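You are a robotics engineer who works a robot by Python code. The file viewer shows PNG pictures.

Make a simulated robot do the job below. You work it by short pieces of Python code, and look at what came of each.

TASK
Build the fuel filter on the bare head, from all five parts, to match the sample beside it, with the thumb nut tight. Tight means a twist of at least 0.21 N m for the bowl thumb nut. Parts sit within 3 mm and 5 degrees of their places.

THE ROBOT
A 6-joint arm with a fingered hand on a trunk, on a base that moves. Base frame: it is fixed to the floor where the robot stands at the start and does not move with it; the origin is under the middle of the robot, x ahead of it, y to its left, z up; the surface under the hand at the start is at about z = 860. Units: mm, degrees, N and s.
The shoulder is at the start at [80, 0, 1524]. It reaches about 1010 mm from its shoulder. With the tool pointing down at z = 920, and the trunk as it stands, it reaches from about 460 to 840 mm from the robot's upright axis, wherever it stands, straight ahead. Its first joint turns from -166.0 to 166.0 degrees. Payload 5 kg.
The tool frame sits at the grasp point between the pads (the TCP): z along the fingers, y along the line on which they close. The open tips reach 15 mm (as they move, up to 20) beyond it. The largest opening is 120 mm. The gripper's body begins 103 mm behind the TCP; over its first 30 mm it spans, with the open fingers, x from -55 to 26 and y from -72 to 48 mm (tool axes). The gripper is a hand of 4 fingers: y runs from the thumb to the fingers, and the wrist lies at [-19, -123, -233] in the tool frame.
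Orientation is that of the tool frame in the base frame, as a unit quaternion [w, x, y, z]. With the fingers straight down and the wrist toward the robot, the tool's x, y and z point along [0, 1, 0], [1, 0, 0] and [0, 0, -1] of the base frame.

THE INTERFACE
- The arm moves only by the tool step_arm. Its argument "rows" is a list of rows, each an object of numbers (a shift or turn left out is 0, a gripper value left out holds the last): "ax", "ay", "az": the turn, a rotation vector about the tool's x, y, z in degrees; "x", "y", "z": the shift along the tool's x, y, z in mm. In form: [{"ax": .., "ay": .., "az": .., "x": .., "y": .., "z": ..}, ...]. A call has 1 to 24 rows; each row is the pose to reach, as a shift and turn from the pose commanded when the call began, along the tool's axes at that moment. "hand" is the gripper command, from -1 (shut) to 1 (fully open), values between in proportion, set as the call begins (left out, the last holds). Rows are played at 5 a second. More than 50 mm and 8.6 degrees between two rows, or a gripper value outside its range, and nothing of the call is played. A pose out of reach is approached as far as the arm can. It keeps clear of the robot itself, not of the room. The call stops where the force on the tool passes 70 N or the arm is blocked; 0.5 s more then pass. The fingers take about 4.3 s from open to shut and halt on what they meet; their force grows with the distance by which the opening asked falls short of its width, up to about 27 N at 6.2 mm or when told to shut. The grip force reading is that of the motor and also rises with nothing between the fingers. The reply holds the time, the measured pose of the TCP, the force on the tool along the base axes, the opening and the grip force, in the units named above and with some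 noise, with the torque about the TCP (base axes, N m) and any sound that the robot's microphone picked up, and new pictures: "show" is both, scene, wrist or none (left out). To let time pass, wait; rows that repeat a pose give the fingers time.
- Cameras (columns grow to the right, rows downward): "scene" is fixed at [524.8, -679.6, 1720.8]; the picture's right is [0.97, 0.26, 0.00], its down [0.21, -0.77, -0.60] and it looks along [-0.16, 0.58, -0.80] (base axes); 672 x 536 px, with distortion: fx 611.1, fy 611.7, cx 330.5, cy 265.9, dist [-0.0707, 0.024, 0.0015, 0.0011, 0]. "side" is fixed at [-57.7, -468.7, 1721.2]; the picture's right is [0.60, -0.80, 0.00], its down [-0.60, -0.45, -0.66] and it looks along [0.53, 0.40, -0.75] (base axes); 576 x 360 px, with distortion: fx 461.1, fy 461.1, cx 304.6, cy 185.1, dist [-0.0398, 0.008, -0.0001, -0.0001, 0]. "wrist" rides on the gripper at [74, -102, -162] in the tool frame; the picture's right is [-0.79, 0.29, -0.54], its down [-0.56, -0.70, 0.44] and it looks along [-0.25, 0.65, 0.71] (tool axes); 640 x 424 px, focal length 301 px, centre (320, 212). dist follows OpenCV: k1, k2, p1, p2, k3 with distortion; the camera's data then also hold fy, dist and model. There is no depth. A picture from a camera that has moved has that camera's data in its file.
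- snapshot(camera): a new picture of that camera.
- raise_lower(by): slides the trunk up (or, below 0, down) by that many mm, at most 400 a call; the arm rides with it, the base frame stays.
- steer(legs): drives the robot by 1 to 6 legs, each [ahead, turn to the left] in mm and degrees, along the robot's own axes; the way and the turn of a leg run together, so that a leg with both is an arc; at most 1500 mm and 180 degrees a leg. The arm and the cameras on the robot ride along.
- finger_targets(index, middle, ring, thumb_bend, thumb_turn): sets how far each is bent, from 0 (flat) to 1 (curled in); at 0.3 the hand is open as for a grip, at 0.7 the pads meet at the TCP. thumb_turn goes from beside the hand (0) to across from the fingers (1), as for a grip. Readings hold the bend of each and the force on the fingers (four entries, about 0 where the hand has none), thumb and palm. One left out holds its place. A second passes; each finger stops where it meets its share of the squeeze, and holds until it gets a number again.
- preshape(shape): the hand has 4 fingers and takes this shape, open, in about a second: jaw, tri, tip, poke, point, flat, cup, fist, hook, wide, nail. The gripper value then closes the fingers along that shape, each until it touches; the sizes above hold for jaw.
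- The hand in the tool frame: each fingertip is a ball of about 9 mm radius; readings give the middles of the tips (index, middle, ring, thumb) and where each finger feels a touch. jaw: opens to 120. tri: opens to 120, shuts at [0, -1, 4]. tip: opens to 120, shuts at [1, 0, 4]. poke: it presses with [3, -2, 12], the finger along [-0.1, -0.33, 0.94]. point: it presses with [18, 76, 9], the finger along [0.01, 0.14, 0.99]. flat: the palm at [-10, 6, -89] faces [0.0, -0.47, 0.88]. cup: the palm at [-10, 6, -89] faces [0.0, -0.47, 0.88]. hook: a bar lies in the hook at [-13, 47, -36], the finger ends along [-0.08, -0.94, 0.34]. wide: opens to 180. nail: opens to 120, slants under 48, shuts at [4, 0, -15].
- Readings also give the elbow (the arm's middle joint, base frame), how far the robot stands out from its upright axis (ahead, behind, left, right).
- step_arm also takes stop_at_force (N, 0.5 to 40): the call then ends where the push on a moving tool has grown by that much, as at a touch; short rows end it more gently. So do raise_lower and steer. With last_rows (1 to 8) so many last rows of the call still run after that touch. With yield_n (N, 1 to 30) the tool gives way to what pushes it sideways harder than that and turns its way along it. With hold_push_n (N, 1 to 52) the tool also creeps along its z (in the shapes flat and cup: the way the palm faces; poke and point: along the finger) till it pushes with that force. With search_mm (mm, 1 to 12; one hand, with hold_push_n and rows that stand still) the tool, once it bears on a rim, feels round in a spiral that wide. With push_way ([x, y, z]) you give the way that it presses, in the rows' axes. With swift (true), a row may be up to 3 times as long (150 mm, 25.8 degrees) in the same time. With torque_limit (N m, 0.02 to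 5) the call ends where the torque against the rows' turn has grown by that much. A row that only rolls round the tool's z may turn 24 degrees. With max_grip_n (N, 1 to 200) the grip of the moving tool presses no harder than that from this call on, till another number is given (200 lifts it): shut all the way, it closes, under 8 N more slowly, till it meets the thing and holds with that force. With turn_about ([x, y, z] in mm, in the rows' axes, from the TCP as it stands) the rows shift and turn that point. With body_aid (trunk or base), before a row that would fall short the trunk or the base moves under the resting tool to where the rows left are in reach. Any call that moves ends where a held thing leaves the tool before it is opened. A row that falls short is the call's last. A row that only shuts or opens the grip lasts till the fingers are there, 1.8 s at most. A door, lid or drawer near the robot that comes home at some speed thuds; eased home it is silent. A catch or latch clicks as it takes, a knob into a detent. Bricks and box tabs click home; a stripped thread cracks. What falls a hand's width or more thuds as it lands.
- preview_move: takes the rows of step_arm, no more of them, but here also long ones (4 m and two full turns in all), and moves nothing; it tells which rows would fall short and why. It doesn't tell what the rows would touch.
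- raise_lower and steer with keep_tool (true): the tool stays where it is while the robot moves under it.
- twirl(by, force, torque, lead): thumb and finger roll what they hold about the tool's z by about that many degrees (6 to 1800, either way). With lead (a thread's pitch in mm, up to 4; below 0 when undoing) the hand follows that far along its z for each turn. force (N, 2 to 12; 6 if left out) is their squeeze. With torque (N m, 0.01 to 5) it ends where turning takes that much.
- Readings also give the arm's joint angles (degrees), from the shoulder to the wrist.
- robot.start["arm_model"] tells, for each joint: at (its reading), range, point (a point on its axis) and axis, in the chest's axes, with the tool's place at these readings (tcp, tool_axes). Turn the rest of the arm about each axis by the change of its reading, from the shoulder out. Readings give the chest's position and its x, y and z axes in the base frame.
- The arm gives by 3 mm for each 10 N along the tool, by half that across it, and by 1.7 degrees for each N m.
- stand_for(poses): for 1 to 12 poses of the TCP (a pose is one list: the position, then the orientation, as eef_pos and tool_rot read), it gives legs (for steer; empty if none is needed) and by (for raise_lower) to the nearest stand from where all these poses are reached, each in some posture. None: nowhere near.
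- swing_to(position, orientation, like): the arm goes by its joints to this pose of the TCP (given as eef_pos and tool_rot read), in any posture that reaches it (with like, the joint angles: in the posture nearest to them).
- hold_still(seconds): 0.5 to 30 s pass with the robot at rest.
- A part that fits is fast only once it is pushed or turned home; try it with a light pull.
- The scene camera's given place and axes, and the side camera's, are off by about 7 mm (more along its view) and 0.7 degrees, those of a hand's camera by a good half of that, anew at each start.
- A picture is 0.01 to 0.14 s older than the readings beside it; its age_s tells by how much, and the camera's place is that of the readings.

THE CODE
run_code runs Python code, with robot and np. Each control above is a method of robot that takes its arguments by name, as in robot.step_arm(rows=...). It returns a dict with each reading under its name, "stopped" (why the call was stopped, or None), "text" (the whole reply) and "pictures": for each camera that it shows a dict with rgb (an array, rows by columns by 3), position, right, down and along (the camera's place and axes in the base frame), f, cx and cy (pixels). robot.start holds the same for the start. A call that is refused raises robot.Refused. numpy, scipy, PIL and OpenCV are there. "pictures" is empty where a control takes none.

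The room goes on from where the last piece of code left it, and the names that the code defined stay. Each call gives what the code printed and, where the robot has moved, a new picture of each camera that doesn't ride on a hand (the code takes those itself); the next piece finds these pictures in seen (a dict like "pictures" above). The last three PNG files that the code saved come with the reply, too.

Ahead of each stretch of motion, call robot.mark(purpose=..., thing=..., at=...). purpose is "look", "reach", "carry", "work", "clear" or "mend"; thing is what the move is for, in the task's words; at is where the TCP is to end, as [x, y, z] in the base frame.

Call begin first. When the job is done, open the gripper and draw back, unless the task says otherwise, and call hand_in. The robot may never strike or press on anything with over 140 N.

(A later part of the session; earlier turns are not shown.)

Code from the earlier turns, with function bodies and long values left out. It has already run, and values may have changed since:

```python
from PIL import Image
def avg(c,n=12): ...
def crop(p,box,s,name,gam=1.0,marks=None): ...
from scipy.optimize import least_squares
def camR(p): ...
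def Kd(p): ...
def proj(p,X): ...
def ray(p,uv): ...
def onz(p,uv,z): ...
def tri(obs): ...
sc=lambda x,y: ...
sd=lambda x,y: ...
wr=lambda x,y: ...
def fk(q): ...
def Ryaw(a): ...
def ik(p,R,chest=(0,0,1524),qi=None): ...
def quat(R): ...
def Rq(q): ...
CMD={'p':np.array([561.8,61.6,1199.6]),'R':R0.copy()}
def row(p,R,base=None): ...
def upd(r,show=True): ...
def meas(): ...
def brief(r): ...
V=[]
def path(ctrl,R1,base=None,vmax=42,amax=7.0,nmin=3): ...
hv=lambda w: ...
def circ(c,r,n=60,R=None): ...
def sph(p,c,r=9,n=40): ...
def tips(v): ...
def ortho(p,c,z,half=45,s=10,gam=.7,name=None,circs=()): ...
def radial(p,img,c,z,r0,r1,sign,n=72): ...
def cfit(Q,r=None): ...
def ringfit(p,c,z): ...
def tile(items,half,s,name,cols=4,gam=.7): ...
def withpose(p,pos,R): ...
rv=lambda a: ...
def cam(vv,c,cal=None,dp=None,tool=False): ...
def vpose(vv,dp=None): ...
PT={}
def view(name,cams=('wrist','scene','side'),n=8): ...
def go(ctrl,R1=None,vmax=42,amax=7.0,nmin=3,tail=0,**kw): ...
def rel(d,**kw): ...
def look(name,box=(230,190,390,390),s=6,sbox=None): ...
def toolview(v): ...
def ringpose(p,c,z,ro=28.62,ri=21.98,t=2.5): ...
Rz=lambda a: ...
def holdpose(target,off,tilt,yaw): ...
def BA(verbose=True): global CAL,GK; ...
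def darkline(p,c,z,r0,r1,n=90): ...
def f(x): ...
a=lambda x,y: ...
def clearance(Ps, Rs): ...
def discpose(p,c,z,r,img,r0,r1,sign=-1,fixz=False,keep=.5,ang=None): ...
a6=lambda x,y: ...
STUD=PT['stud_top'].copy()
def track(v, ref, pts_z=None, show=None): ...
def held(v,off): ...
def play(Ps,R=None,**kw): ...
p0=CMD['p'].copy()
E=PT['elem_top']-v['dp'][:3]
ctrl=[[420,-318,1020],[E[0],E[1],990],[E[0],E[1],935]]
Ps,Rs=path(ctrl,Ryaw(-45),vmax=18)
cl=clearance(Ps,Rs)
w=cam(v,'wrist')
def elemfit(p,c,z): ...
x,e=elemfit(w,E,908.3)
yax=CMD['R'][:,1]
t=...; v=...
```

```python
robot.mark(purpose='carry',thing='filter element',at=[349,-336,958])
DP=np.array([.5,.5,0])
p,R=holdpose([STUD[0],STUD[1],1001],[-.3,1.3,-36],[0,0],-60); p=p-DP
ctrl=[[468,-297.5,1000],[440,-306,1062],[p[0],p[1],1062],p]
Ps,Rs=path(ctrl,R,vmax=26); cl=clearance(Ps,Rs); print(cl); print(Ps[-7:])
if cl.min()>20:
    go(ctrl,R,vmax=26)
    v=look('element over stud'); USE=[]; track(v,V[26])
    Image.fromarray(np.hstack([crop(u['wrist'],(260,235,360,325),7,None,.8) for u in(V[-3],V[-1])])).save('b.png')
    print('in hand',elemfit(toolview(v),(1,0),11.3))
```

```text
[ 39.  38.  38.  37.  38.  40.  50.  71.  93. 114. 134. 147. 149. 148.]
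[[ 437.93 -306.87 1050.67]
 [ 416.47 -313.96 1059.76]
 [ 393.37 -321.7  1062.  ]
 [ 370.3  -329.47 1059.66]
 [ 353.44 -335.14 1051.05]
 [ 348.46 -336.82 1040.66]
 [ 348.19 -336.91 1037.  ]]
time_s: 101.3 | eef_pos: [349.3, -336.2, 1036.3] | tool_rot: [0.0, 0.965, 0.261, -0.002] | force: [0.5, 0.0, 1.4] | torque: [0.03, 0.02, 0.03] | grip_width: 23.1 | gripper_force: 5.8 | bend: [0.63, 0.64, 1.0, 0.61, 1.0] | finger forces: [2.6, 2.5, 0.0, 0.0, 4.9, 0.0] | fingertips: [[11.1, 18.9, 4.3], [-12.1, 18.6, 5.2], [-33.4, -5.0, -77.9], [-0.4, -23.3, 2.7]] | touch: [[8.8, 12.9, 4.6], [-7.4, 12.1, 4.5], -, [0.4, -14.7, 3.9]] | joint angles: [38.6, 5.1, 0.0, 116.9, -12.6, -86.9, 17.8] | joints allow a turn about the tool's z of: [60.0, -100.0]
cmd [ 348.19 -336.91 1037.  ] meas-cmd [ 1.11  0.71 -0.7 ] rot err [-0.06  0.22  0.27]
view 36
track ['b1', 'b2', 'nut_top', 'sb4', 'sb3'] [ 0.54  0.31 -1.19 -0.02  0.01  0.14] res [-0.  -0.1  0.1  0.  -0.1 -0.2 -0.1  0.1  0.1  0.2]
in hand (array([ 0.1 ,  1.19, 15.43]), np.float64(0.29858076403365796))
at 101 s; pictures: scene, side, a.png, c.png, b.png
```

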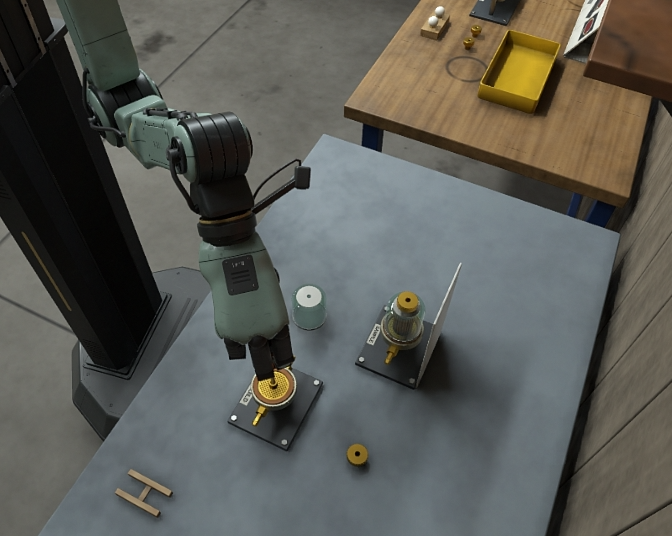

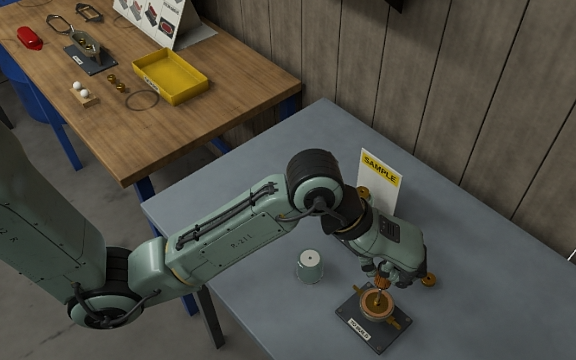

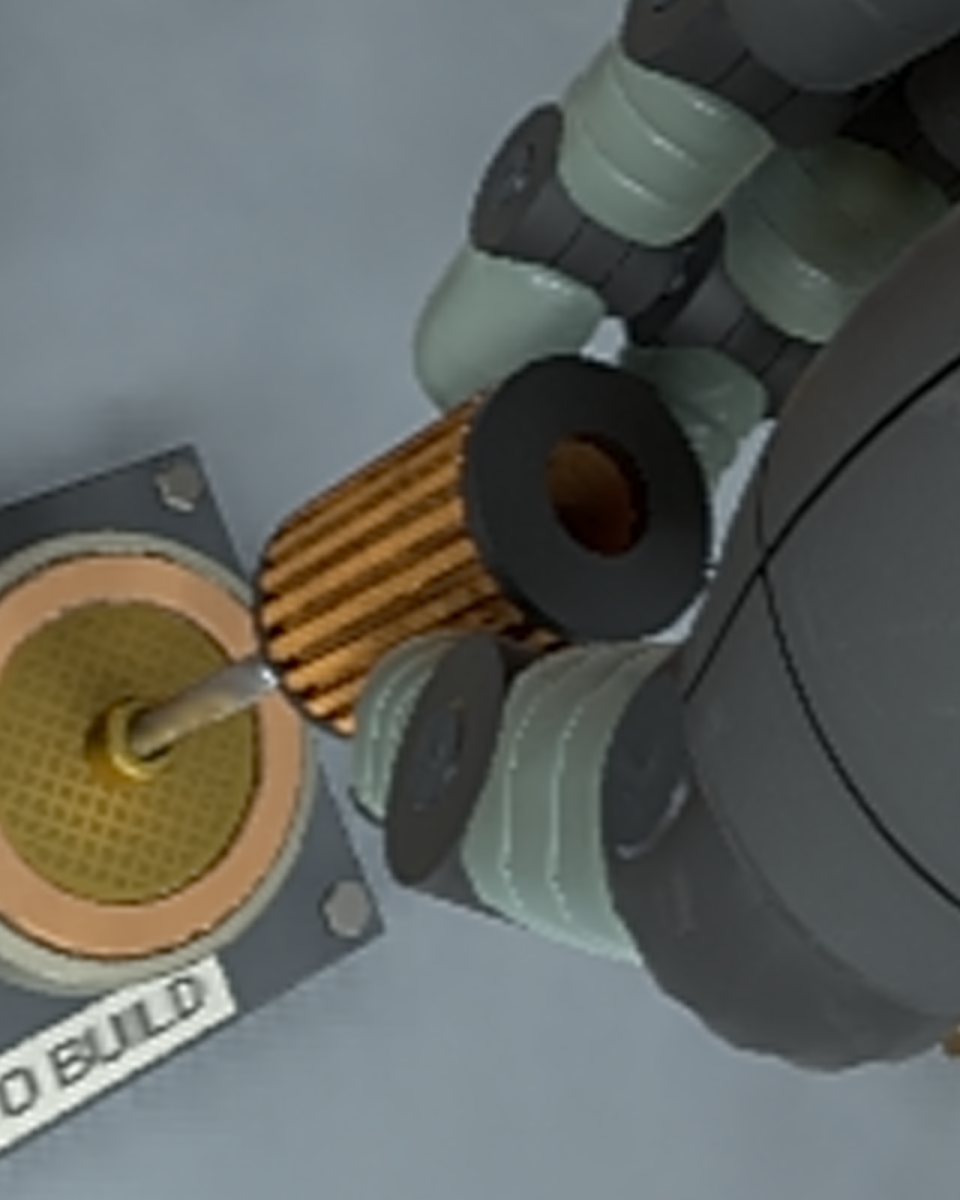

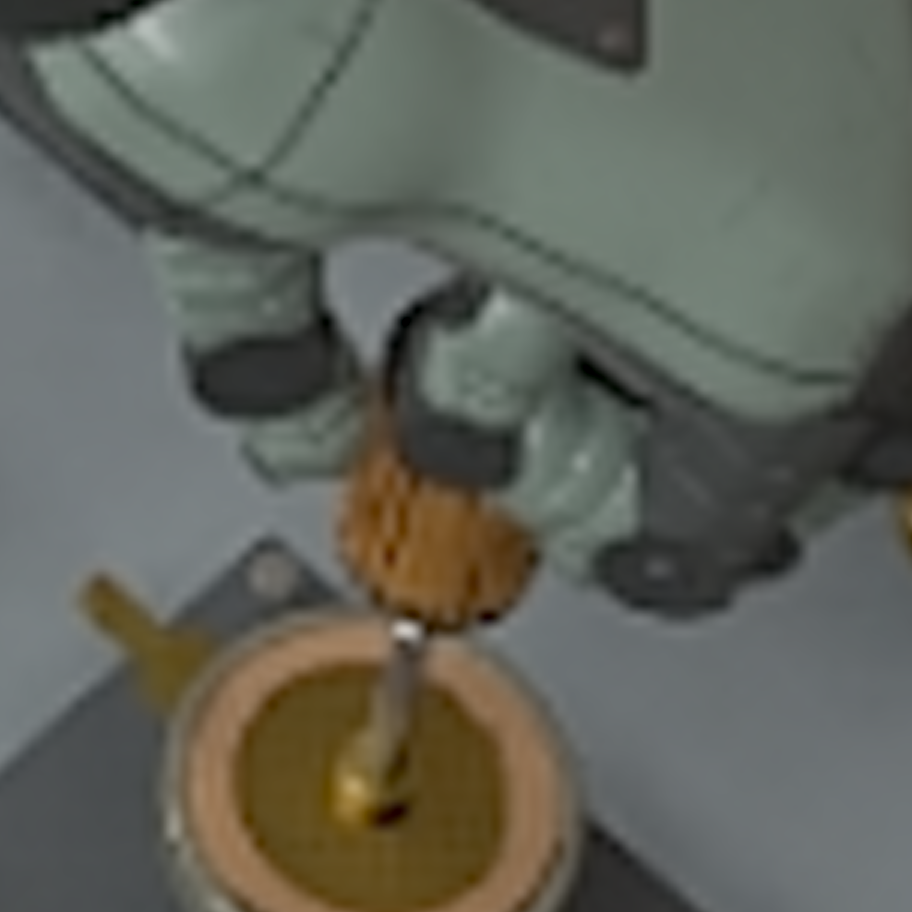

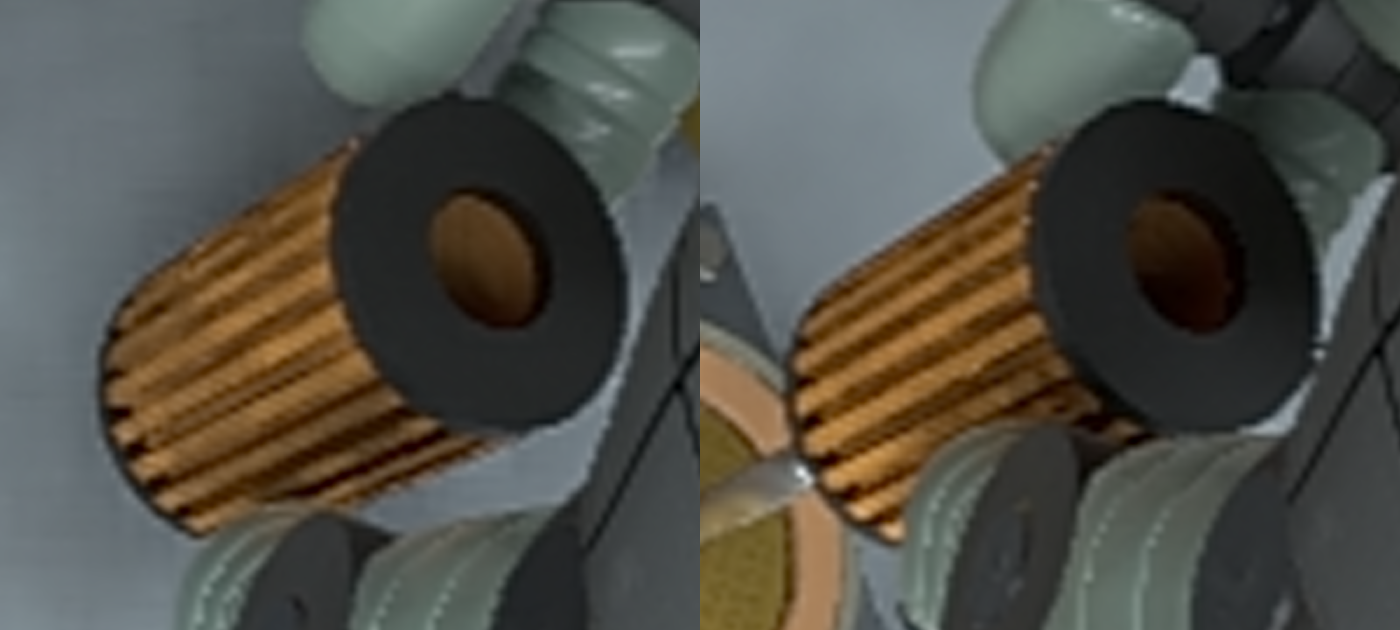

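```python
def botfit(u,z=-36,r=15.3):
    t=toolview(u); Q=radial(t,t['f32'].mean(2),(0,1),z,14,18.5,1,n=120); an=np.degrees(Q[:,6]); Q=Q[(an>75)&(an<190)]
    return cfit(Q,r),cfit(Q)
for u in(V[33],V[34],V[35]): print(botfit(u))
b=botfit(V[35])[0][0]; OFFE=[b[0],b[1],-36]
d=held(v,OFFE)-STUD; print('bottom-stud',d)
if np.linalg.norm(d[:2])<2.5:
    p0=CMD['p']-[d[0],d[1],0]
    r=go([p0-[0,0,8],[p0[0],p0[1],971.5]],vmax=6,stop_at_force=3)
    v=look('element over hub'); track(v,V[26]); print(botfit(v)); print('bottom',held(v,OFFE),STUD)
```

```text
((array([0.96, 0.34, 6.98]), np.float64(0.06859519898169975)), (array([ 0.68,  0.63, 14.94]), np.float64(0.05094342504319194)))
((array([-22.83,  19.61,   7.46]), np.float64(2.298785930318026)), (array([ 0.14,  1.47, 15.1 ]), np.float64(0.058906723660185456)))
((array([-19.56,  22.25,   7.55]), np.float64(1.9133098225812173)), (array([-0.05,  1.35, 15.25]), np.float64(0.07335480112297699)))
bottom-stud [ 8.48 26.97 11.02]
at 101 s; pictures: none, as the robot has not moved
```

```python
def cfit(Q,r=None):
    A=np.c_[2*Q[:,:2],np.ones(len(Q))]; s=np.linalg.lstsq(A,(Q[:,:2]**2).sum(1),rcond=None)[0]; c=s[:2]
    f=lambda x:np.linalg.norm(Q[:,:2]-x[:2],axis=1)-(x[2] if r is None else r)
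    s=least_squares(f,[*c,np.linalg.norm(Q[:,:2]-c,axis=1).mean()],loss='cauchy',f_scale=.3); return s.x,np.median(np.abs(s.fun)).round(2)
OFFE=[-.15,1.55,-36]
d=held(v,OFFE)-STUD; print('bottom-stud',d)
p0=CMD['p']-[d[0],d[1],0]
r=go([p0-[0,0,8],[p0[0],p0[1],971.5]],vmax=6,stop_at_force=3)
v=look('element over hub'); track(v,V[26]); print(botfit(v)); print('bottom',held(v,OFFE),STUD)
```

```text
bottom-stud [ 0.33 -0.21 11.03]
time_s: 104.9 | eef_pos: [349.2, -336.2, 971.9] | tool_rot: [0.001, 0.965, 0.261, -0.002] | force: [0.4, -0.6, 0.7] | torque: [0.0, -0.01, 0.0] | grip_width: 23.1 | gripper_force: 5.2 | bend: [0.63, 0.64, 1.0, 0.61, 1.0] | finger forces: [2.5, 2.4, 0.0, 0.1, 5.0, 0.0] | fingertips: [[11.1, 18.9, 4.3], [-12.1, 18.6, 5.2], [-33.4, -5.0, -77.9], [-0.4, -23.3, 2.7]] | touch: [[9.0, 12.5, 4.5], [-7.5, 12.3, 5.9], -, [0.0, -15.8, 2.8]] | joint angles: [38.7, 1.9, 0.0, 109.1, -13.0, -76.2, 20.1] | joints allow a turn about the tool's z of: [80.0, -120.0]
cmd [ 347.86 -336.7   971.5 ] meas-cmd [1.34 0.5  0.4 ] rot err [-0.17  0.19  0.27]
view 37
track ['b1', 'b2', 'nut_top', 'sb4', 'sb3'] [-0.01  0.19 -0.15 -0.05  0.03  0.12] res [ 0.  -0.  -0.1 -0.2  0.  -0.2 -0.   0.2  0.   0.2]
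((array([-0.02,  1.4 , 15.31]), np.float64(0.09)), (array([ 0.14,  1.28, 15.48]), np.float64(0.1)))
bottom [ 349.1  -335.64  935.35] [ 349.67 -335.5   988.78]
at 105 s; pictures: scene, side, a.png, b.png, c.png
```

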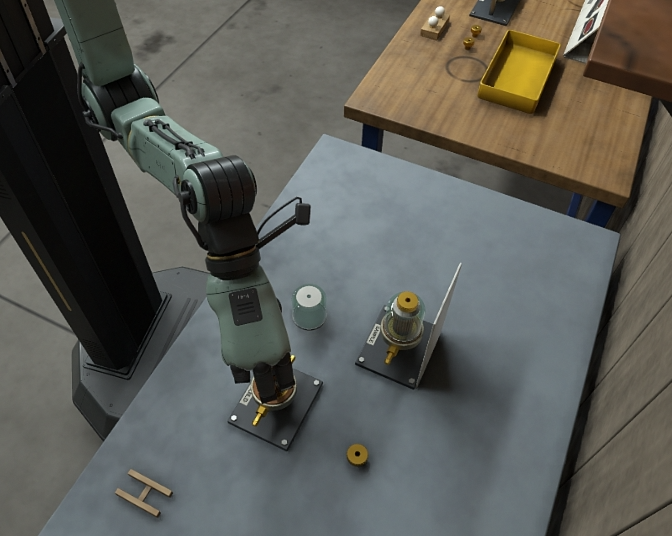

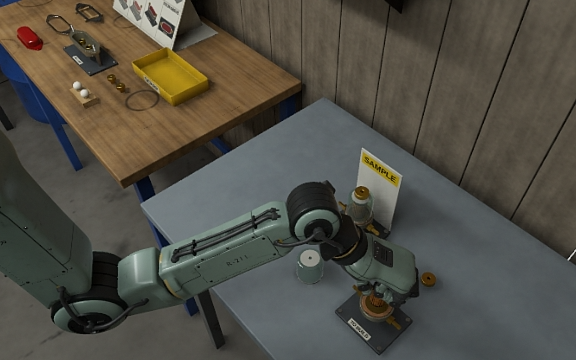

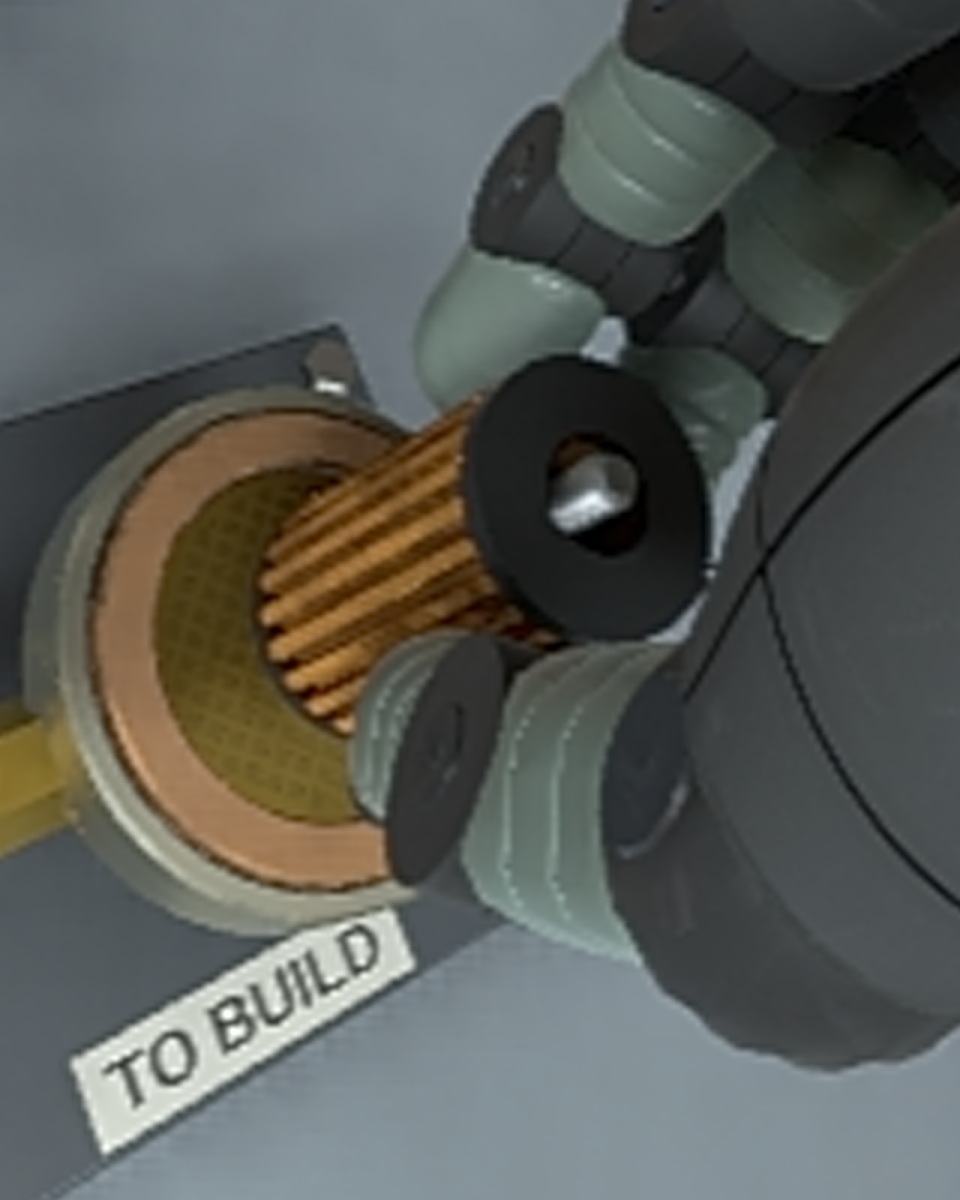

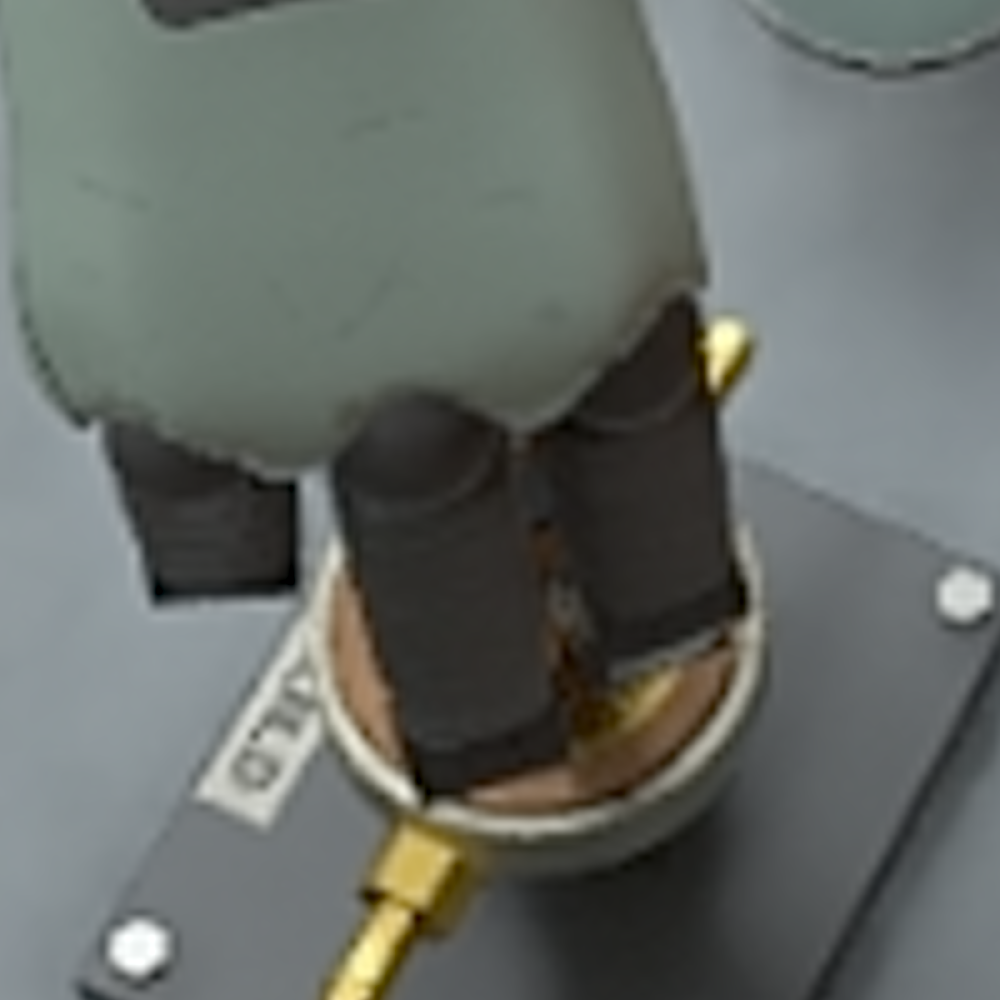

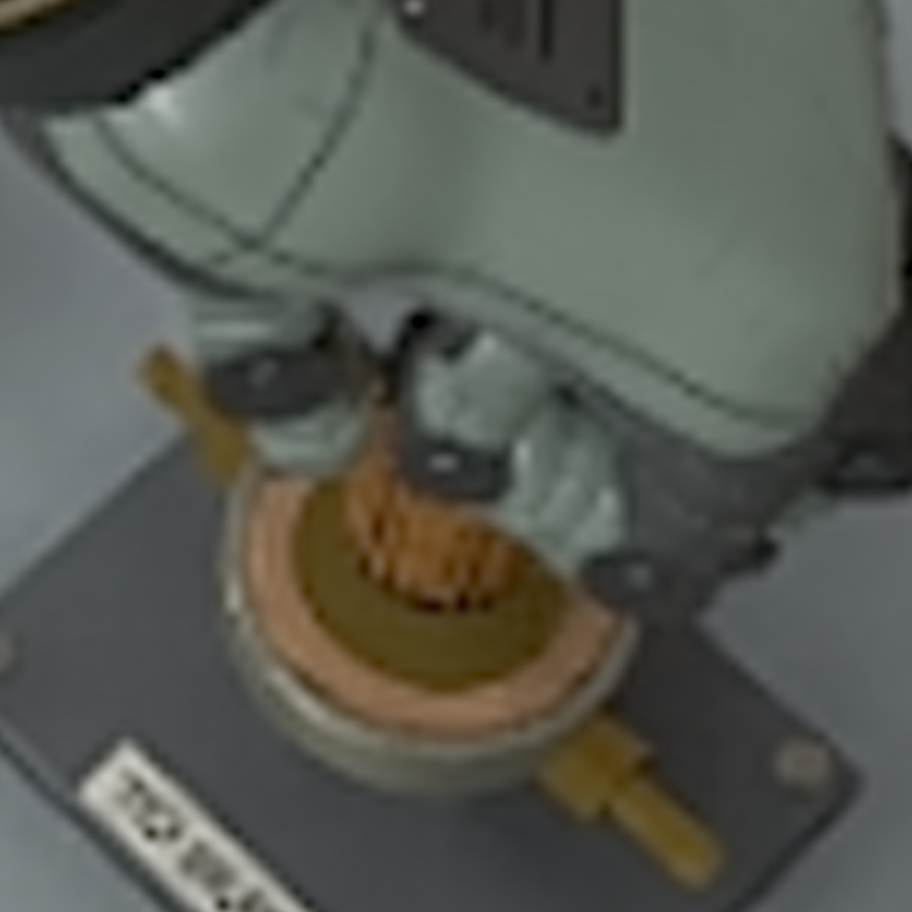

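```python
w=cam(v,'wrist'); print('stud tip predicted',(proj(w,STUD)[0]-[229.5,189.5])*6)
p0=CMD['p']+[.55,.25,0]
r=go([p0-[0,0,1.5],p0-[0,0,18]],vmax=1.6,stop_at_force=3)
v=look('element down'); track(v,V[26]); print(botfit(v)); print('bottom',held(v,OFFE),STUD)
```

```text
stud tip predicted [619.9  474.14]
time_s: 108.1 | eef_pos: [349.1, -336.3, 957.6] | tool_rot: [0.001, 0.965, 0.261, -0.002] | force: [0.0, 0.1, 0.8] | torque: [-0.03, 0.01, -0.01] | grip_width: 23.2 | gripper_force: 7.4 | bend: [0.64, 0.64, 1.0, 0.61, 1.0] | finger forces: [4.0, 4.3, 0.1, 0.0, 6.3, 0.1] | fingertips: [[11.1, 18.9, 4.3], [-11.1, 17.9, 5.6], [-33.4, -5.0, -77.9], [-0.4, -23.3, 2.7]] | touch: [[9.2, 11.8, 5.4], [-5.8, 12.6, 5.6], -, [-0.9, -15.2, 2.9]] | joint angles: [38.6, 1.5, 0.0, 107.1, -13.2, -73.9, 20.8] | joints allow a turn about the tool's z of: [80.0, -130.0] | stopped in row 13: the force on the tool changed by as much as was asked; the commanded pose now lies on the row's line, as far along as the tool got
STOP
cmd [ 348.4  -336.46  957.6 ] meas-cmd [ 0.7   0.16 -0.  ] rot err [-0.17  0.19  0.27]
view 38
track ['b1', 'b2', 'nut_top', 'sb4', 'sb3'] [ 0.79 -0.13 -0.32 -0.04  0.01  0.13] res [ 0.  -0.   0.  -0.1 -0.1 -0.2 -0.   0.2  0.   0.1]
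((array([ 0.17,  0.82, 15.04]), np.float64(0.06)), (array([-0.03,  1.03, 15.05]), np.float64(0.05)))
bottom [ 350.45 -335.71  921.28] [ 349.67 -335.5   988.78]
at 108 s; pictures: scene, side, a.png, b.png, c.png
```

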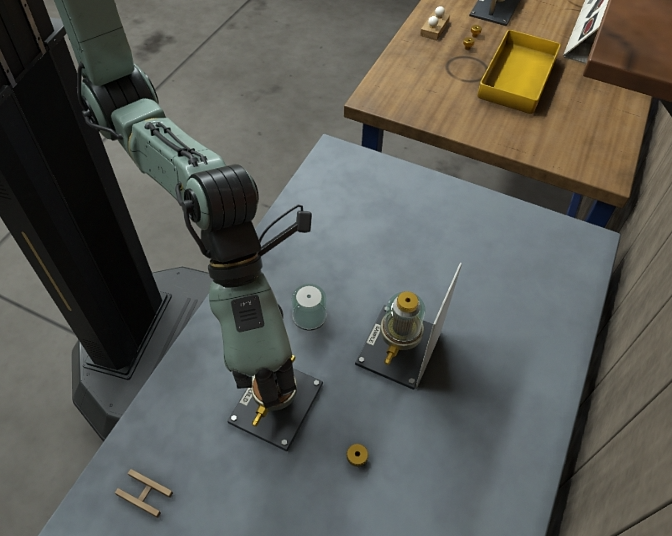

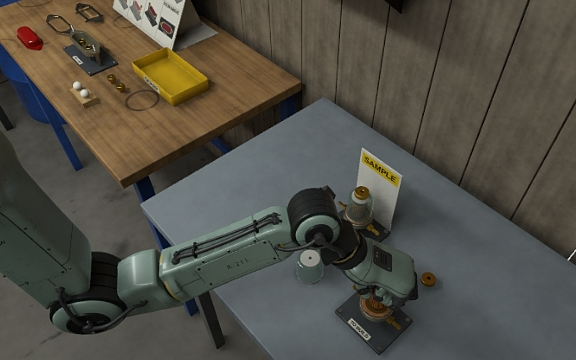

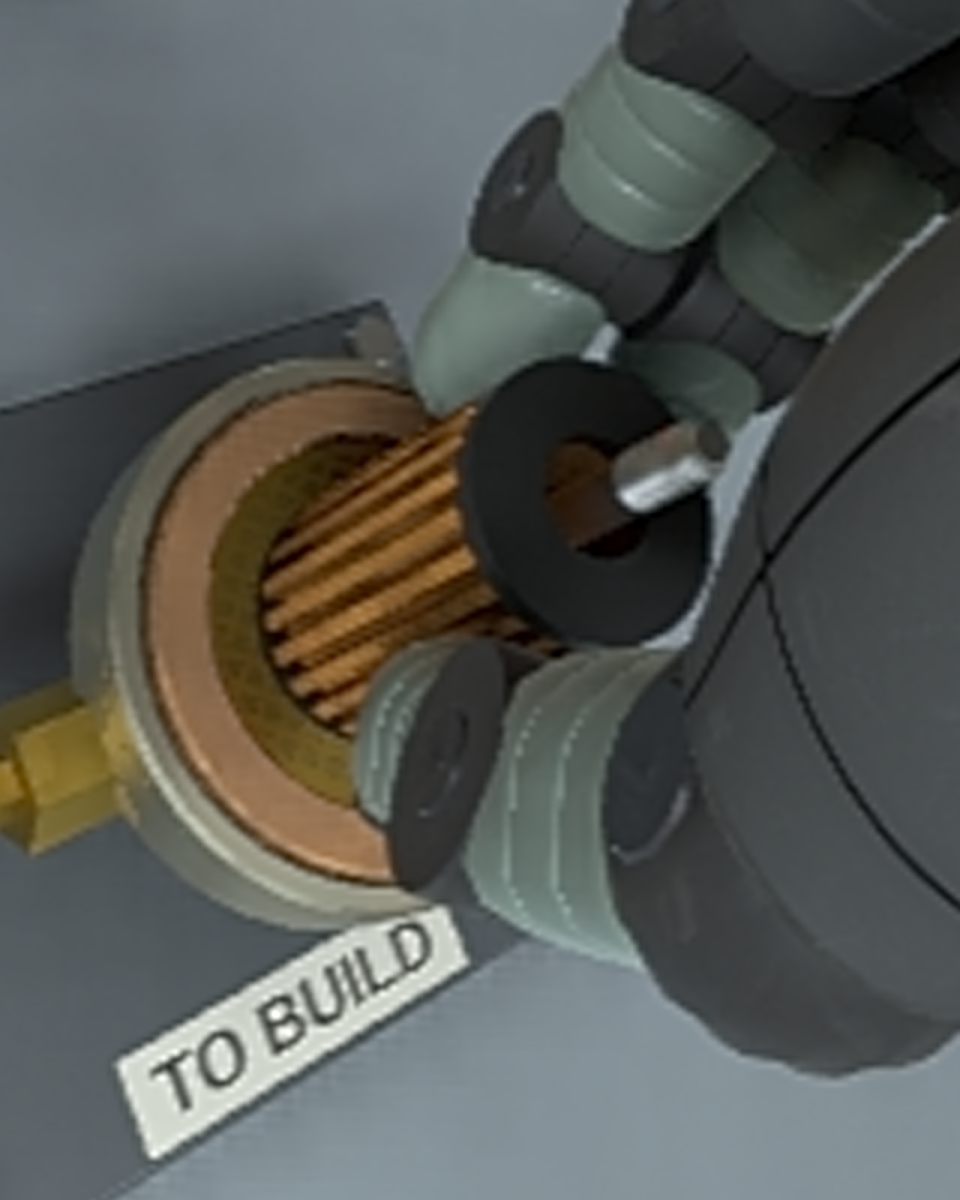

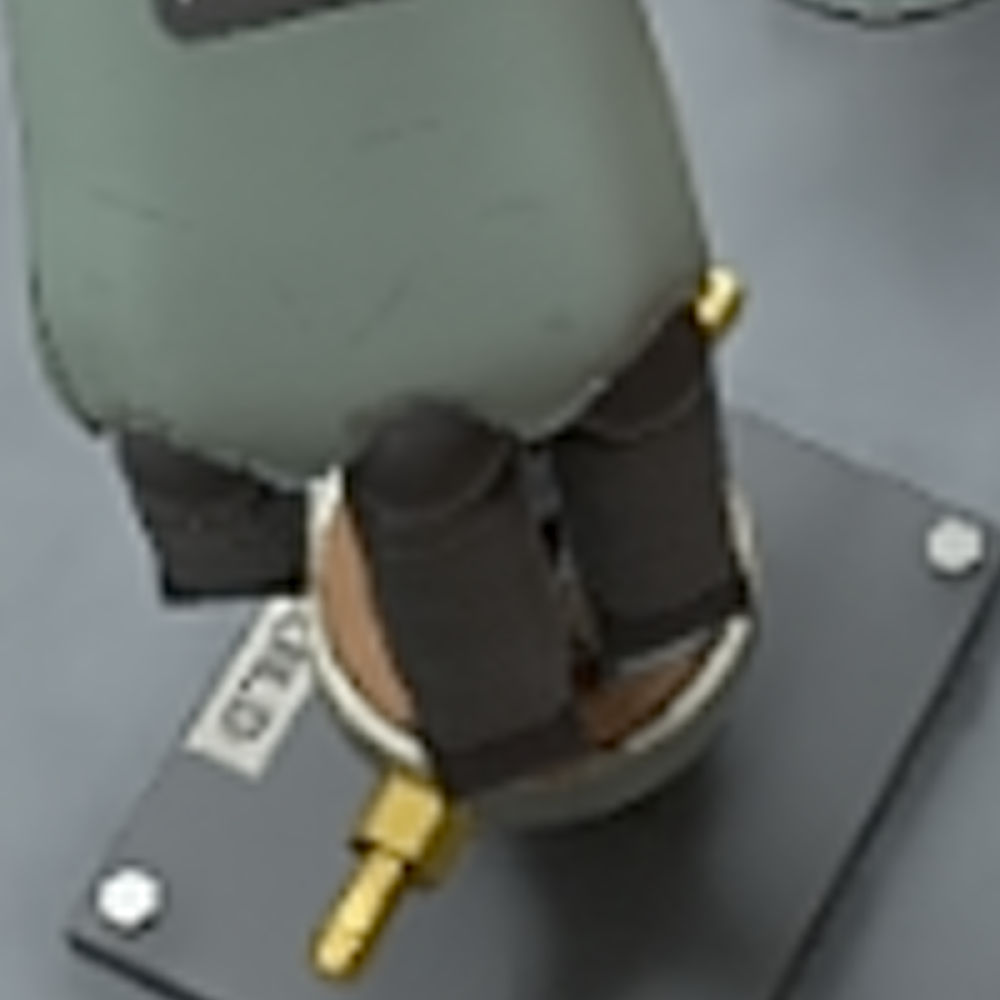

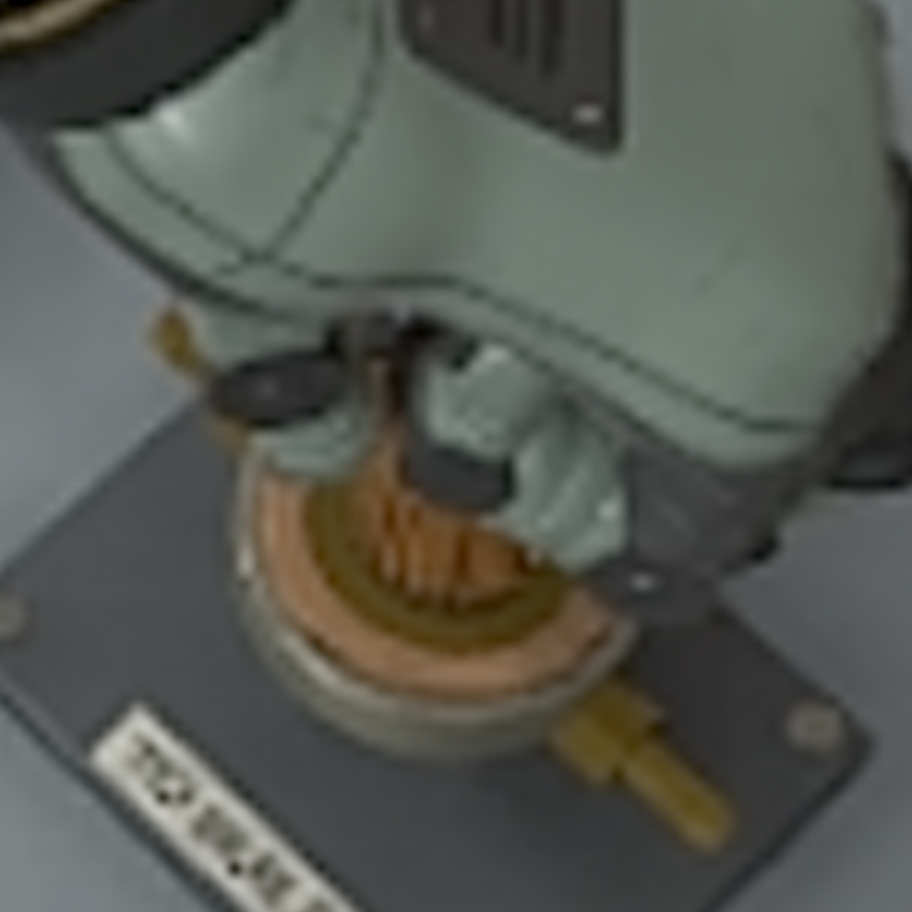

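```python
robot.mark(purpose='clear',thing='filter element',at=[348,-336,972])
p0=CMD['p'].copy()
play([p0+[0,0,z] for z in(0,0,1,5,14)],hand=hv(44))
robot.mark(purpose='reach',thing='bowl',at=[354.4,-173.7,902])
B=PT['bowl_top']-[.5,.2,0]
ctrl=[[348.4,-336.4,1032],[351,-260,1032],[B[0],B[1],1005],[B[0],B[1],950]]
Ps,Rs=path(ctrl,Ryaw(-40),vmax=26); cl=clearance(Ps,Rs); print(cl,Ps[:7])
pv=robot.preview_move(rows=[row(a,b) for a,b in zip(Ps,Rs)]+[row([B[0],B[1],900],Ryaw(-40))])['text']; print(pv)
if cl.min()>20 and pv.startswith('every'):
    go(ctrl,Ryaw(-40),vmax=26,hand=hv(70))
    v=look('above bowl',box=(210,190,390,390),s=5)
    crop(v['scene'],(235,345,315,425),12,'b.png',.7)
```

```text
time_s: 110.5 | eef_pos: [349.6, -337.2, 971.6] | tool_rot: [0.001, 0.965, 0.261, -0.002] | force: [-0.9, 0.1, -0.7] | torque: [-0.01, -0.04, 0.02] | grip_width: 44.8 | gripper_force: 0.1 | bend: [0.55, 0.55, 0.95, 0.54, 1.0] | finger forces: [0.1, 0.0, 0.0, 0.1, 0.1, 0.1] | fingertips: [[10.9, 30.8, 4.3], [-11.8, 31.4, 5.0], [-32.7, -8.3, -64.9], [-0.5, -31.9, 3.3]] | joint angles: [38.6, 1.9, 0.0, 108.9, -13.0, -76.1, 20.3] | joints allow a turn about the tool's z of: [80.0, -120.0]
cmd [ 348.4  -336.46  971.6 ] meas-cmd [ 1.2  -0.74 -0.  ]
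[146. 146. 144. 136. 122. 105.  86.  66.  48.  40.  37.  36.  35.] [[ 348.4  -336.38  976.6 ]
 [ 348.44 -335.4   989.89]
 [ 348.62 -330.07 1010.81]
 [ 349.18 -313.62 1028.87]
 [ 350.01 -289.09 1031.81]
 [ 350.86 -264.23 1029.47]
 [ 351.69 -239.7  1024.78]]
every row is in reach
fingertips at the last pose, as now bent (base frame): [[386.0, -185.0, 895.0], [371.0, -203.0, 895.0], [328.0, -194.0, 964.0], [331.0, -153.0, 896.0]]
time_s: 113.6 | eef_pos: [356.1, -174.6, 949.2] | tool_rot: [0.002, 0.907, 0.422, -0.001] | force: [1.0, -0.1, -0.1] | torque: [0.01, -0.01, 0.0] | grip_width: 67.8 | gripper_force: 0.0 | bend: [0.47, 0.47, 0.95, 0.48, 1.0] | finger forces: [0.0, 0.1, 0.0, 0.0, 0.1, 0.0] | fingertips: [[11.2, 43.7, 4.7], [-12.1, 44.0, 5.1], [-32.7, -8.3, -64.9], [0.1, -45.0, 3.0]] | joint angles: [21.5, -10.7, 0.0, 118.3, -11.8, -72.2, 18.6] | joints allow a turn about the tool's z of: [70.0, -110.0]
cmd [ 353.93 -173.86  950.  ] meas-cmd [ 2.17 -0.74 -0.8 ] rot err [-0.26  0.01 -0.1 ]
view 39
at 114 s; pictures: scene, side, a.png, c.png, b.png
```

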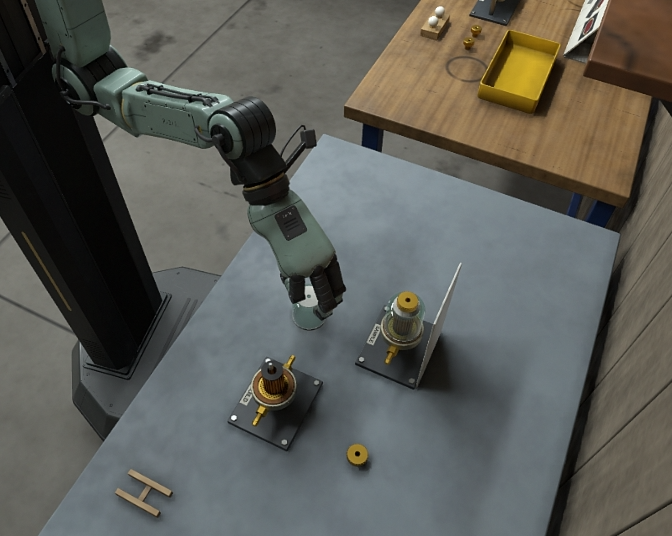

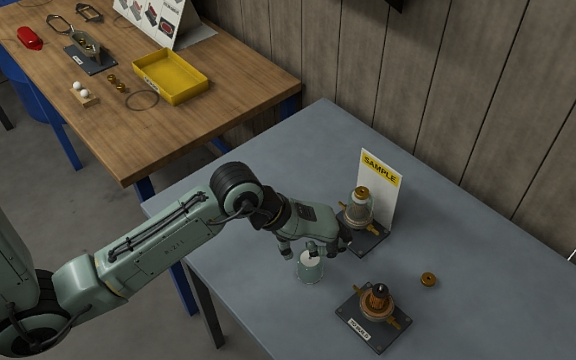

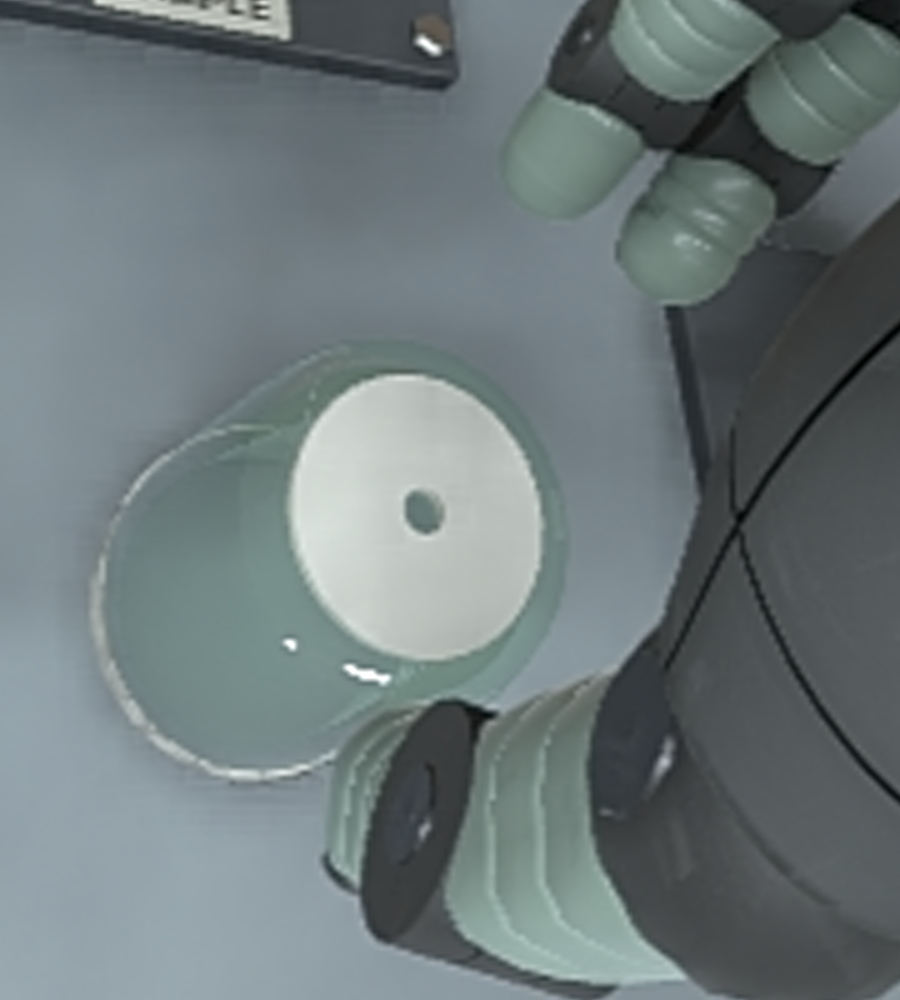

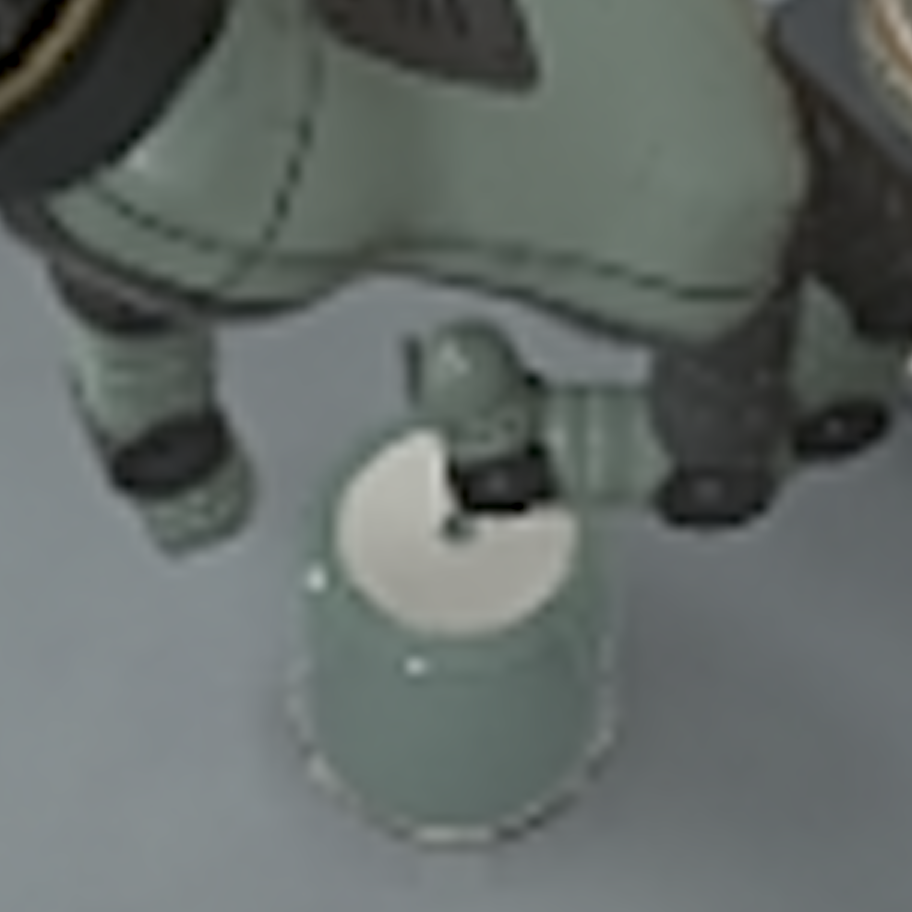

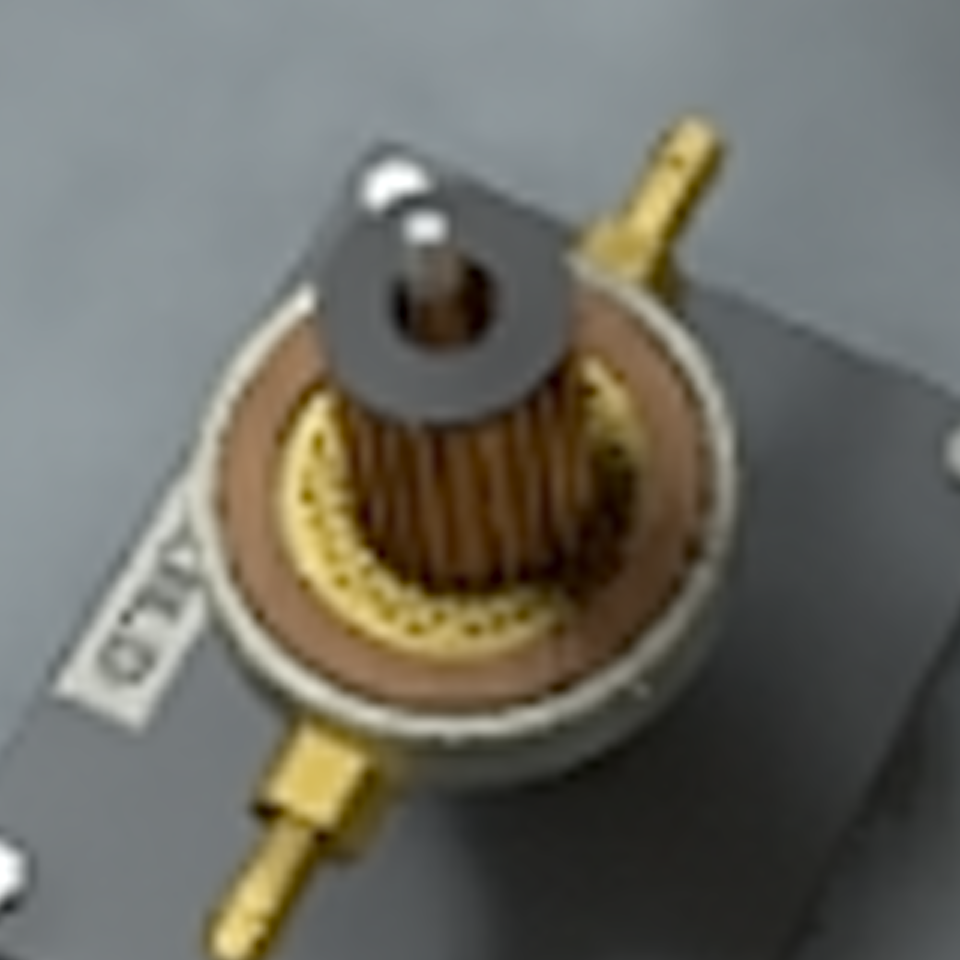

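```python
def capfit(p,c,z):
    img=p['f32'][...,0]; Q=radial(p,img,c,z,15,24,-1,n=120); Q=Q[Q[:,5]>.4*np.median(Q[:,5])]; x=cfit(Q)
    H=cfit(radial(p,img,x[0],z,1.2,5.5,1,n=40)); return x,H
def rimfit(p,c,z,a0,a1):
    Q=radial(p,p['f32'][...,0],c,z,25,32,-1,n=120); an=(np.degrees(Q[:,6])-a0)%360; return cfit(Q[an<(a1-a0)])
w=cam(v,'wrist'); (x,e),H=capfit(w,B,918.9); print(x,e,H,rimfit(w,x,861.5,10,150))
if np.linalg.norm(x[:2]-B[:2])<4:
    t=np.array([x[0],x[1],901.])+.3*CMD['R'][:,1]-.5*CMD['R'][:,0]
    r=go([[t[0],t[1],935],t],vmax=8,hand=hv(62),stop_at_force=4)
    v=view('around bowl',cams=('wrist',)); print('in hand before',capfit(toolview(v),(0,0),17.9),rimfit(toolview(v),(0,0),-39.5,50,170))
    if not r['stopped']:
        rel([0,0,0],nmin=1,tail=3,hand=-1,max_grip_n=12)
    v=look('bowl gripped'); print('in hand',capfit(toolview(v),(0,0),17.9),rimfit(toolview(v),(0,0),-39.5,50,170))
```

```text
[ 353.54 -172.28   20.06] 0.08 (array([ 353.5, -172.6,    3.2]), np.float64(0.09)) (array([ 353.52, -172.58,   28.53]), np.float64(0.17))
time_s: 116.2 | eef_pos: [355.6, -172.9, 900.6] | tool_rot: [0.002, 0.907, 0.422, -0.001] | force: [0.9, 0.3, 0.2] | torque: [-0.02, -0.02, 0.0] | grip_width: 61.9 | gripper_force: 0.0 | bend: [0.49, 0.49, 0.95, 0.5, 1.0] | finger forces: [0.0, 0.0, 0.0, 0.0, 0.1, 0.0] | fingertips: [[11.5, 39.8, 4.7], [-11.3, 39.6, 5.0], [-32.7, -8.3, -64.9], [0.1, -41.5, 2.8]] | joint angles: [21.3, -11.7, 0.0, 110.8, -12.7, -64.0, 20.7] | joints allow a turn about the tool's z of: [90.0, -130.0]
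cmd [ 353.44 -172.86  901.  ] meas-cmd [ 2.16 -0.04 -0.4 ] rot err [-0.26  0.01 -0.1 ]
view 40
in hand before ((array([ 0.25,  0.52, 19.92]), np.float64(0.35)), (array([0.57, 0.03, 3.33]), np.float64(0.08))) (array([ 1.29, -2.88, 30.77]), np.float64(0.22))
time_s: 118.0 | eef_pos: [355.6, -172.9, 900.7] | tool_rot: [0.002, 0.907, 0.422, -0.001] | force: [0.1, 0.0, 0.2] | mean force: [0.04, -0.13, 0.13] | torque: [-0.01, 0.0, 0.0] | grip_width: 48.5 | gripper_force: 11.7 | bend: [0.54, 0.54, 1.0, 0.54, 1.0] | finger forces: [5.3, 5.5, 0.0, 0.0, 10.7, 0.1] | fingertips: [[11.8, 32.8, 5.5], [-10.7, 32.6, 4.1], [-32.9, -6.6, -74.9], [-0.2, -34.9, 3.8]] | touch: [[10.8, 26.5, 5.0], [-10.3, 26.6, 4.7], -, [0.9, -27.0, 2.7]] | joint angles: [21.2, -11.7, 0.0, 110.8, -12.7, -64.0, 20.7] | joints allow a turn about the tool's z of: [90.0, -130.0]
cmd [ 353.44 -172.86  901.  ] meas-cmd [ 2.16 -0.04 -0.3 ] rot err [-0.26  0.01 -0.1 ]
view 41
in hand ((array([ 0.22,  0.96, 19.77]), np.float64(0.29)), (array([0.22, 0.14, 3.12]), np.float64(0.14))) (array([ 0.87, -1.96, 30.09]), np.float64(0.26))
at 118 s; pictures: scene, side, a.png, b.png, c.png
```

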